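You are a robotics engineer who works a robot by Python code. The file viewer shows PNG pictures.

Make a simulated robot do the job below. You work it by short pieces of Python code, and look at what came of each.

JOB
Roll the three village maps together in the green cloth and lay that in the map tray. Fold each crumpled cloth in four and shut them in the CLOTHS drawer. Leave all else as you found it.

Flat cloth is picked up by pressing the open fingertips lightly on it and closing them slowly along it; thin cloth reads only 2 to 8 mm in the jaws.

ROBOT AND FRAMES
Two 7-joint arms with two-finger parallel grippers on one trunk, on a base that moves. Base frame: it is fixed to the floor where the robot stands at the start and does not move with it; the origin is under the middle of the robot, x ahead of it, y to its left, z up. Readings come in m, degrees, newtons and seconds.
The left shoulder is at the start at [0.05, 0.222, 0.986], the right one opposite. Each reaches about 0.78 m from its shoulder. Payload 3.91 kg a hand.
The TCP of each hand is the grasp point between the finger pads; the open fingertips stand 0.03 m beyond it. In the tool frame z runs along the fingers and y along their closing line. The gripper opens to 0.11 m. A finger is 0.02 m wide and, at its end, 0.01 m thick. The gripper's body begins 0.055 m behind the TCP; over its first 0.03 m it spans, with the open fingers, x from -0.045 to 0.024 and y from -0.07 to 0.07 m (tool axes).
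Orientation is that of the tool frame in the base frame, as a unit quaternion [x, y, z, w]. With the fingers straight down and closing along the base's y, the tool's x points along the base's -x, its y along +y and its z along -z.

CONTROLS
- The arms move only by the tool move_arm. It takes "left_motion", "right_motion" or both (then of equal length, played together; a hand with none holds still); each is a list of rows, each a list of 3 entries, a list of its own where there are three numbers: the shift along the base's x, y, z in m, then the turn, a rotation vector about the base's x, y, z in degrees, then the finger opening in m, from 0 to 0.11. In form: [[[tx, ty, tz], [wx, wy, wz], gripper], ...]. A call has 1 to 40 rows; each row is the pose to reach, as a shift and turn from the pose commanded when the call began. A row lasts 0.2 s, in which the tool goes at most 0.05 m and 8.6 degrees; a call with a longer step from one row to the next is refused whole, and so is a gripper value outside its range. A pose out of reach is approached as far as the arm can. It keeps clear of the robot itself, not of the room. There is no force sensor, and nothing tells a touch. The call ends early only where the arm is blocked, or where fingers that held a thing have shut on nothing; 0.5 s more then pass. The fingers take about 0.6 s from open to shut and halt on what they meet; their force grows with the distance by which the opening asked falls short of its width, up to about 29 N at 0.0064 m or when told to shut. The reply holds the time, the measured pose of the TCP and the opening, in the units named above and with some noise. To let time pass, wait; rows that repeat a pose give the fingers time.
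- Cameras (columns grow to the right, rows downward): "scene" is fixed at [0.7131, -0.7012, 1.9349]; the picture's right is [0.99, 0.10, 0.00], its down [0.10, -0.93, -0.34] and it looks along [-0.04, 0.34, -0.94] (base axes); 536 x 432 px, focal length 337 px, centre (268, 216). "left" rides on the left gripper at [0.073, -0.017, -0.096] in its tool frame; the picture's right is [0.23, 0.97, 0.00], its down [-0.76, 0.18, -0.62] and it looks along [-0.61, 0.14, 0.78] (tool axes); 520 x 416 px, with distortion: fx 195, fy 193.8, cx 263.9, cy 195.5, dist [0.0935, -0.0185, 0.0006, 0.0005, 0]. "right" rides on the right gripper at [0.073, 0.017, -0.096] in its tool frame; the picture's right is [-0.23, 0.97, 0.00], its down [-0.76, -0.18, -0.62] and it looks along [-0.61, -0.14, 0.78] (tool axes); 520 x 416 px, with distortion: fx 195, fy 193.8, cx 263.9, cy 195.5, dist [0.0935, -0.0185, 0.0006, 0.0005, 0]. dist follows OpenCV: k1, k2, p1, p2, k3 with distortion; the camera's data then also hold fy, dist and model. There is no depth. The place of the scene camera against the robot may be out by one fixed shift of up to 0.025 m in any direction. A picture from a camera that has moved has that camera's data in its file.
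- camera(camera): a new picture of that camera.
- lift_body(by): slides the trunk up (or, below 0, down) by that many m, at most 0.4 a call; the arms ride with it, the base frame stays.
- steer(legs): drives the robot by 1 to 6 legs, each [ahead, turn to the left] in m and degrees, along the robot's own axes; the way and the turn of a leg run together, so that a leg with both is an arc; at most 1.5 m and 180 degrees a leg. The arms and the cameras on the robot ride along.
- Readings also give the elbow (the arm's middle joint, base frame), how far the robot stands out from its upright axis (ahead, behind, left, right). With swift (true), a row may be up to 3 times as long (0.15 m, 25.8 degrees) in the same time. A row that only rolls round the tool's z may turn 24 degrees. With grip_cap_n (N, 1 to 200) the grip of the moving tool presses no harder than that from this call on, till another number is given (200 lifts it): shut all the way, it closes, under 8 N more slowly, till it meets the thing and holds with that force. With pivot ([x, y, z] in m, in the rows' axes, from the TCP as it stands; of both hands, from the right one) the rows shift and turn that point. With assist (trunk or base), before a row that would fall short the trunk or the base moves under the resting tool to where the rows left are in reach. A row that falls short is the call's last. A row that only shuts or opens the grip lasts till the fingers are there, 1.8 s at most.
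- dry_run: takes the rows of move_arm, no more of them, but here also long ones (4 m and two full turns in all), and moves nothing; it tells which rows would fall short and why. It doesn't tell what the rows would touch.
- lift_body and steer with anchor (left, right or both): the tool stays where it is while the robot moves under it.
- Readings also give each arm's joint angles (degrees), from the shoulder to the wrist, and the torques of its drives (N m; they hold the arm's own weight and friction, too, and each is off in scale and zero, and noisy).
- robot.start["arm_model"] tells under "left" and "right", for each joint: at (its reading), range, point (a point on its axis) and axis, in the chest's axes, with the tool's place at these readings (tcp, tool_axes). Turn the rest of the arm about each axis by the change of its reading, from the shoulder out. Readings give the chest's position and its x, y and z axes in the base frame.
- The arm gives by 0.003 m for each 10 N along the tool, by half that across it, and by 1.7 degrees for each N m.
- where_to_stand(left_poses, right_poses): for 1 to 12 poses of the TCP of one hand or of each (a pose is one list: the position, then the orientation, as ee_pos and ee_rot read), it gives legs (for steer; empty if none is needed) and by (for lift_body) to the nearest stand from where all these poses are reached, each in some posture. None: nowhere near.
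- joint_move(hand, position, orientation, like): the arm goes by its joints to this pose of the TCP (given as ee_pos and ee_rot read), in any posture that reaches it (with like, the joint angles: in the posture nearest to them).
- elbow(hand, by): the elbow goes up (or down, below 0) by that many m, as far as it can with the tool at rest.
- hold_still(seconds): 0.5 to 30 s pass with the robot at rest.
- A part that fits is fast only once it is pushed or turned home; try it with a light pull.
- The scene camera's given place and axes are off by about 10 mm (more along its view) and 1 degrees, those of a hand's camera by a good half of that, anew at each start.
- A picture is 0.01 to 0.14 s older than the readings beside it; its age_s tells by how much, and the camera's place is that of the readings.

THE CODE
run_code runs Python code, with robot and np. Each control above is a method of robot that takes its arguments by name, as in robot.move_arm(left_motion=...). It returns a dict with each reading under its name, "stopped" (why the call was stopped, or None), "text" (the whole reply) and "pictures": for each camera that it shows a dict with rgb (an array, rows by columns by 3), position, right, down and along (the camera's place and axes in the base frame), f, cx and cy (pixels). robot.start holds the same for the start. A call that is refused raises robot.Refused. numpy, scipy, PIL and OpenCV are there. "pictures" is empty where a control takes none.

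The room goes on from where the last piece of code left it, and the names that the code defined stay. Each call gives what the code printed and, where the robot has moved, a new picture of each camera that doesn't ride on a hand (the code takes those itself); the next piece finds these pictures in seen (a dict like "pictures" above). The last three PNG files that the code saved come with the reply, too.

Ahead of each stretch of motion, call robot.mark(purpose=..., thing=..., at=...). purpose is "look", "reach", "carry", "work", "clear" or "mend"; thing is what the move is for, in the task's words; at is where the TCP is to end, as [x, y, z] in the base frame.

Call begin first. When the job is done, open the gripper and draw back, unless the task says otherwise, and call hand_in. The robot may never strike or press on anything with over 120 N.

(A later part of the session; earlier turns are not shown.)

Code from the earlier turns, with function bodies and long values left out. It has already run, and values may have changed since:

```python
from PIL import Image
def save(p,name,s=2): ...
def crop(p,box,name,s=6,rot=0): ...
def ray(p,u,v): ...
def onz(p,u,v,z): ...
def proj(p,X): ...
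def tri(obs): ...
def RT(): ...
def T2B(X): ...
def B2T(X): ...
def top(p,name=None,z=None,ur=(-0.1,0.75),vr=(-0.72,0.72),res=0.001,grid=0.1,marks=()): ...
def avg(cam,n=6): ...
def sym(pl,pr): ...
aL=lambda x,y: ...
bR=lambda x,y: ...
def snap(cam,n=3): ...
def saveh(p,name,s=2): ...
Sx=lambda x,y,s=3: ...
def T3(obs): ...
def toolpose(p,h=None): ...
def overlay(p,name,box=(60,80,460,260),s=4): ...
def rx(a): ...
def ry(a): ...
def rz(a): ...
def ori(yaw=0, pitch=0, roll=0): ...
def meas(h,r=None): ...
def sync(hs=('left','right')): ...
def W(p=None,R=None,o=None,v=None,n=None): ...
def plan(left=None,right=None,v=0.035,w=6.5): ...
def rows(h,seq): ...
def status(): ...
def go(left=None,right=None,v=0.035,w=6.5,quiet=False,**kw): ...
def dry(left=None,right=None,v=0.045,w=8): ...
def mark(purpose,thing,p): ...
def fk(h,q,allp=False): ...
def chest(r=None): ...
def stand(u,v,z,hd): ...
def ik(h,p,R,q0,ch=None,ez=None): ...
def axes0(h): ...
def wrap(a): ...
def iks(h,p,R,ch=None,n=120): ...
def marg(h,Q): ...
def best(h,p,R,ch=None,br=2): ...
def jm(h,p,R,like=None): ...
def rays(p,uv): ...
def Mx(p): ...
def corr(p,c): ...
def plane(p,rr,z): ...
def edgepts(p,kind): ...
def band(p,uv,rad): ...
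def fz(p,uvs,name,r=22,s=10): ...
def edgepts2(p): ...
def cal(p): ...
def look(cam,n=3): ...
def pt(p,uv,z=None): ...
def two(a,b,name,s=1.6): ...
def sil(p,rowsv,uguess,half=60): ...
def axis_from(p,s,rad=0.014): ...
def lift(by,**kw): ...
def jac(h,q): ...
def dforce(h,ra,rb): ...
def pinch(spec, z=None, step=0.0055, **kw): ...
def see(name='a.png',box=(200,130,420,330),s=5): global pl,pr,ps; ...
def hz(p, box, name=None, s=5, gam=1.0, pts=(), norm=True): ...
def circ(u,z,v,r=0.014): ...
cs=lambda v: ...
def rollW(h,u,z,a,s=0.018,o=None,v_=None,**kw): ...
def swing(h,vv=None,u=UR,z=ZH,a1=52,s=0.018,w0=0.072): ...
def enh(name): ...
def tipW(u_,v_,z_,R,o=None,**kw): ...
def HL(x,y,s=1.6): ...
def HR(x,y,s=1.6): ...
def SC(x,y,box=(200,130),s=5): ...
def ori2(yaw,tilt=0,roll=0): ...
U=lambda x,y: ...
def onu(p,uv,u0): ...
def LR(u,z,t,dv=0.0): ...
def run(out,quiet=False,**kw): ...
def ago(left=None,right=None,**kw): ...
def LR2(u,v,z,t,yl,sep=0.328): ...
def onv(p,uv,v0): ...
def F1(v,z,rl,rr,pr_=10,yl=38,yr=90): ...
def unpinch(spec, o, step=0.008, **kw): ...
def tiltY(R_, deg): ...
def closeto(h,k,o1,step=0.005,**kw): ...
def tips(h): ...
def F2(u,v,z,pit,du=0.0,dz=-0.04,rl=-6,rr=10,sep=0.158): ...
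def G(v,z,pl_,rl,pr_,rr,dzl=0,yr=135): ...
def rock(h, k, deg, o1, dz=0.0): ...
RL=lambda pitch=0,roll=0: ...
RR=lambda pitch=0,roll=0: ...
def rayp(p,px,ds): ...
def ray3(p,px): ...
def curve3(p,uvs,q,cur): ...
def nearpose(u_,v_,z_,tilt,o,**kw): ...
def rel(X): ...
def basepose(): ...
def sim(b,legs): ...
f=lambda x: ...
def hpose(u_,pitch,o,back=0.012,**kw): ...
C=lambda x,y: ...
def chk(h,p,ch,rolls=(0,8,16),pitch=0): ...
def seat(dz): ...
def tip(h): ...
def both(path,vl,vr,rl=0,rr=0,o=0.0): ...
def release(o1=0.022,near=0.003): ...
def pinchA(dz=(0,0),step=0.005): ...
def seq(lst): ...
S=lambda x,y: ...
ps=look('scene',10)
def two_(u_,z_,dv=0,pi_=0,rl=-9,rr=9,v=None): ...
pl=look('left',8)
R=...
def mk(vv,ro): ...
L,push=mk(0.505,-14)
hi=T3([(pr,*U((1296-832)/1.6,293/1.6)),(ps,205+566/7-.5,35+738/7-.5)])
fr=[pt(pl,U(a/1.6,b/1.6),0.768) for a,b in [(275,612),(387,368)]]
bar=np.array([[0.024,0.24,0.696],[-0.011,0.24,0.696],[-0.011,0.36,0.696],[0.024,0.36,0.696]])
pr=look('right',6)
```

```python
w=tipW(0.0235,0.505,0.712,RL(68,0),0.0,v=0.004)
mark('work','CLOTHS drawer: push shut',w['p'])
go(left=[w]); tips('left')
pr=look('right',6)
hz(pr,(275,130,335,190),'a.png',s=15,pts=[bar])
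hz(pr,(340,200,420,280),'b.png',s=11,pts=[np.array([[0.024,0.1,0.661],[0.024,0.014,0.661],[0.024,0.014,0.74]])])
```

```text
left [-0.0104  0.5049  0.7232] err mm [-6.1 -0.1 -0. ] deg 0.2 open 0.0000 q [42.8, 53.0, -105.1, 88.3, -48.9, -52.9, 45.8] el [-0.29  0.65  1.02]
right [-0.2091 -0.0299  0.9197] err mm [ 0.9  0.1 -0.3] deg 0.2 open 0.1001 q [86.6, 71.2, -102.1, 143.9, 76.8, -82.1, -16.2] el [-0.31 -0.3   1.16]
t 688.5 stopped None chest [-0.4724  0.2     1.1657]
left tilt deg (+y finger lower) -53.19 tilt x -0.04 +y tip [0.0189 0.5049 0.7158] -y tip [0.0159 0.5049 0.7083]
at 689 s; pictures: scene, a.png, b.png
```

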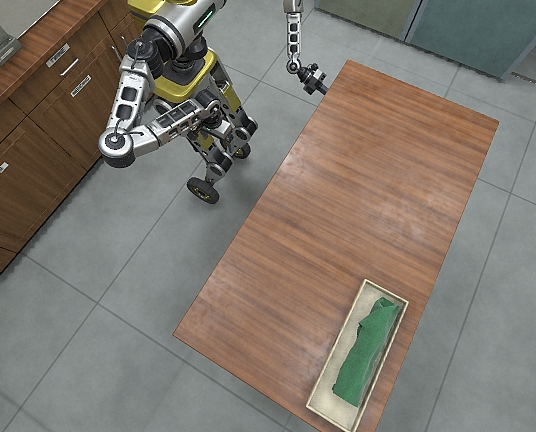

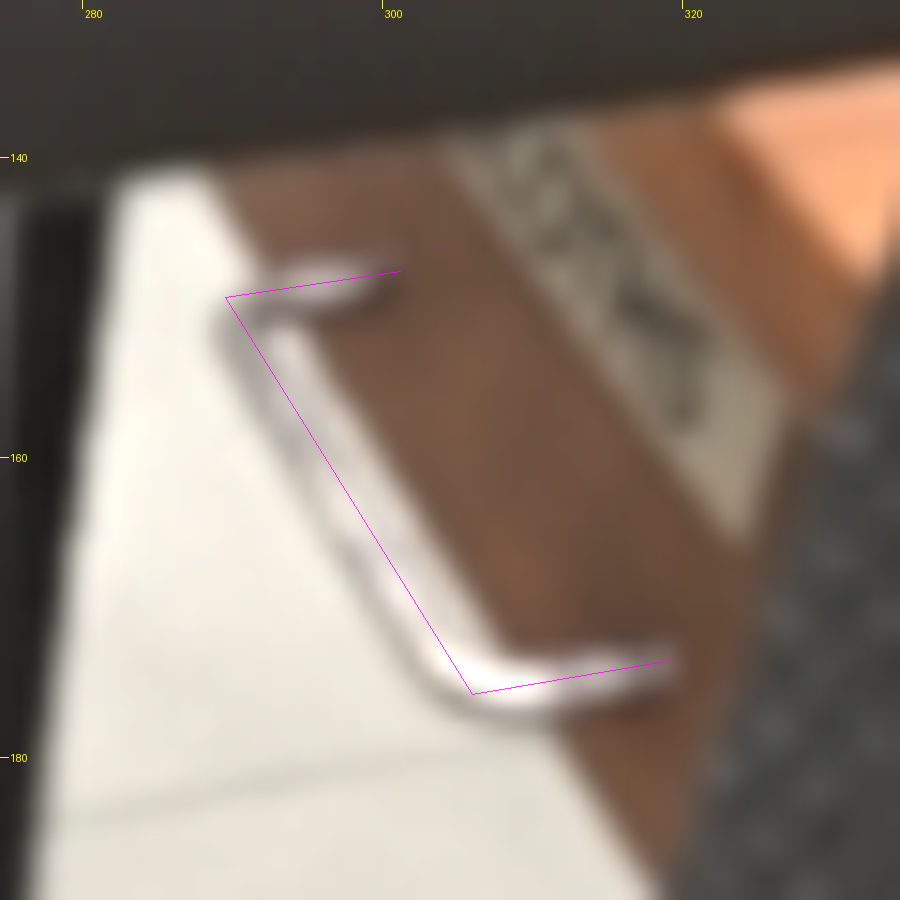

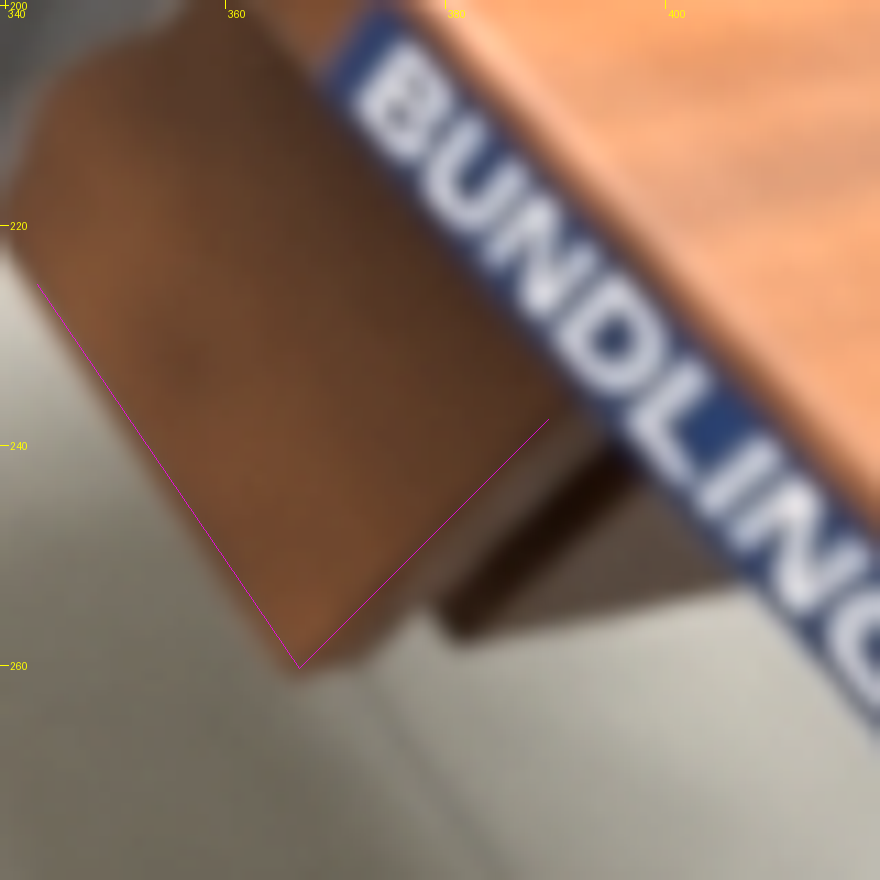

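```python
end=W(np.array([-0.16,0.48,0.83]),RL(40,0),0.10)
mark('clear','CLOTHS drawer',end['p'])
ago(left=[tipW(-0.035,0.505,0.722,RL(66,0),0.01,v=0.022),end])
pl=look('left',5);pr=look('right',5);ps=look('scene',6)
two(pl,pr,'a.png')
Image.fromarray(np.hstack([hz(pr,(275,130,335,190),s=10,pts=[bar]),hz(pl,(130,150,330,350),s=3,pts=[bar])])).save('b.png')
crop(ps,(290,265,430,432),'s.png',6)
```

```text
8 rows; every row is in reach
left [-0.1611  0.4801  0.83  ] err mm [-1.1  0.1  0. ] deg 0.3 open 0.1001 q [52.3, 80.7, -107.0, 138.9, -5.2, -57.8, 5.2] el [-0.37  0.71  1.12]
right [-0.2085 -0.0297  0.9195] err mm [ 1.5  0.3 -0.5] deg 0.2 open 0.1001 q [86.5, 71.2, -102.2, 143.8, 76.6, -82.0, -16.1] el [-0.31 -0.3   1.16]
t 690.4 stopped None chest [-0.4714  0.2002  1.1664]
at 690 s; pictures: scene, a.png, b.png, s.png
```

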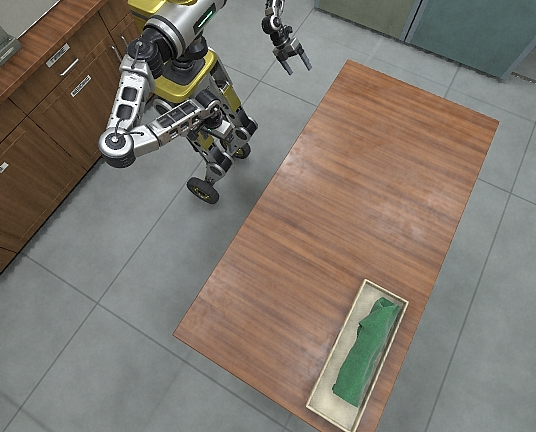

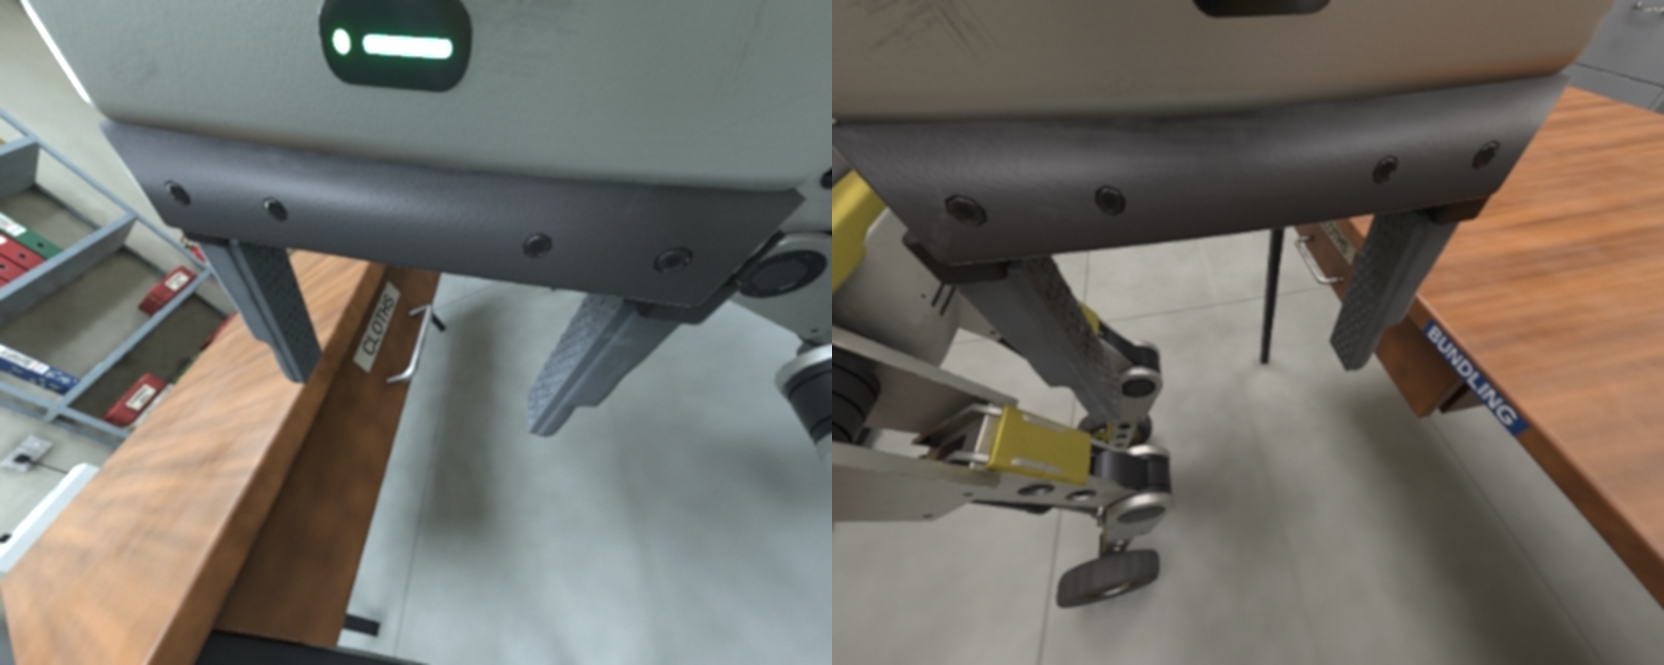

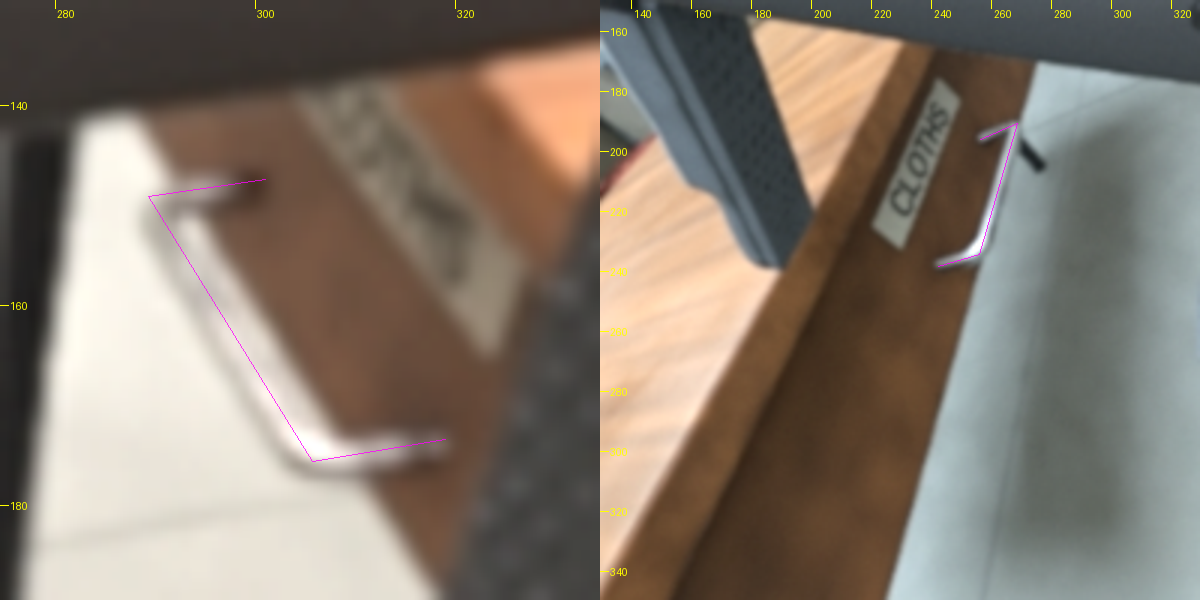

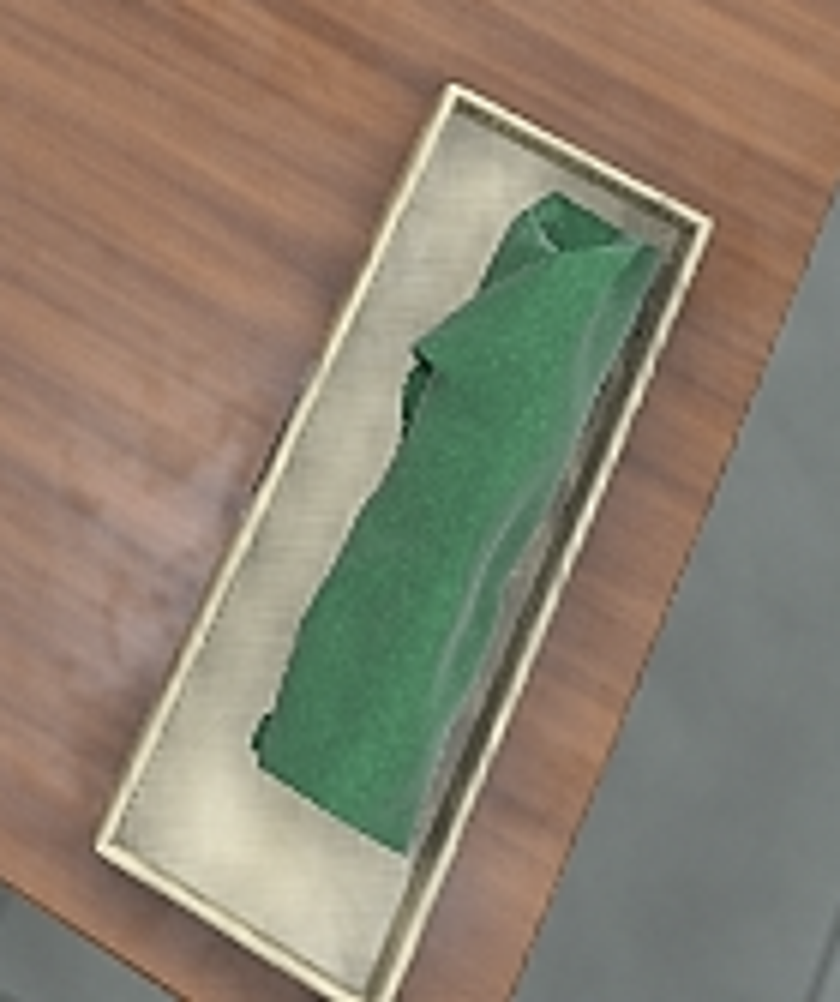

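Request:
hand_in()

```text
Handed in.
```

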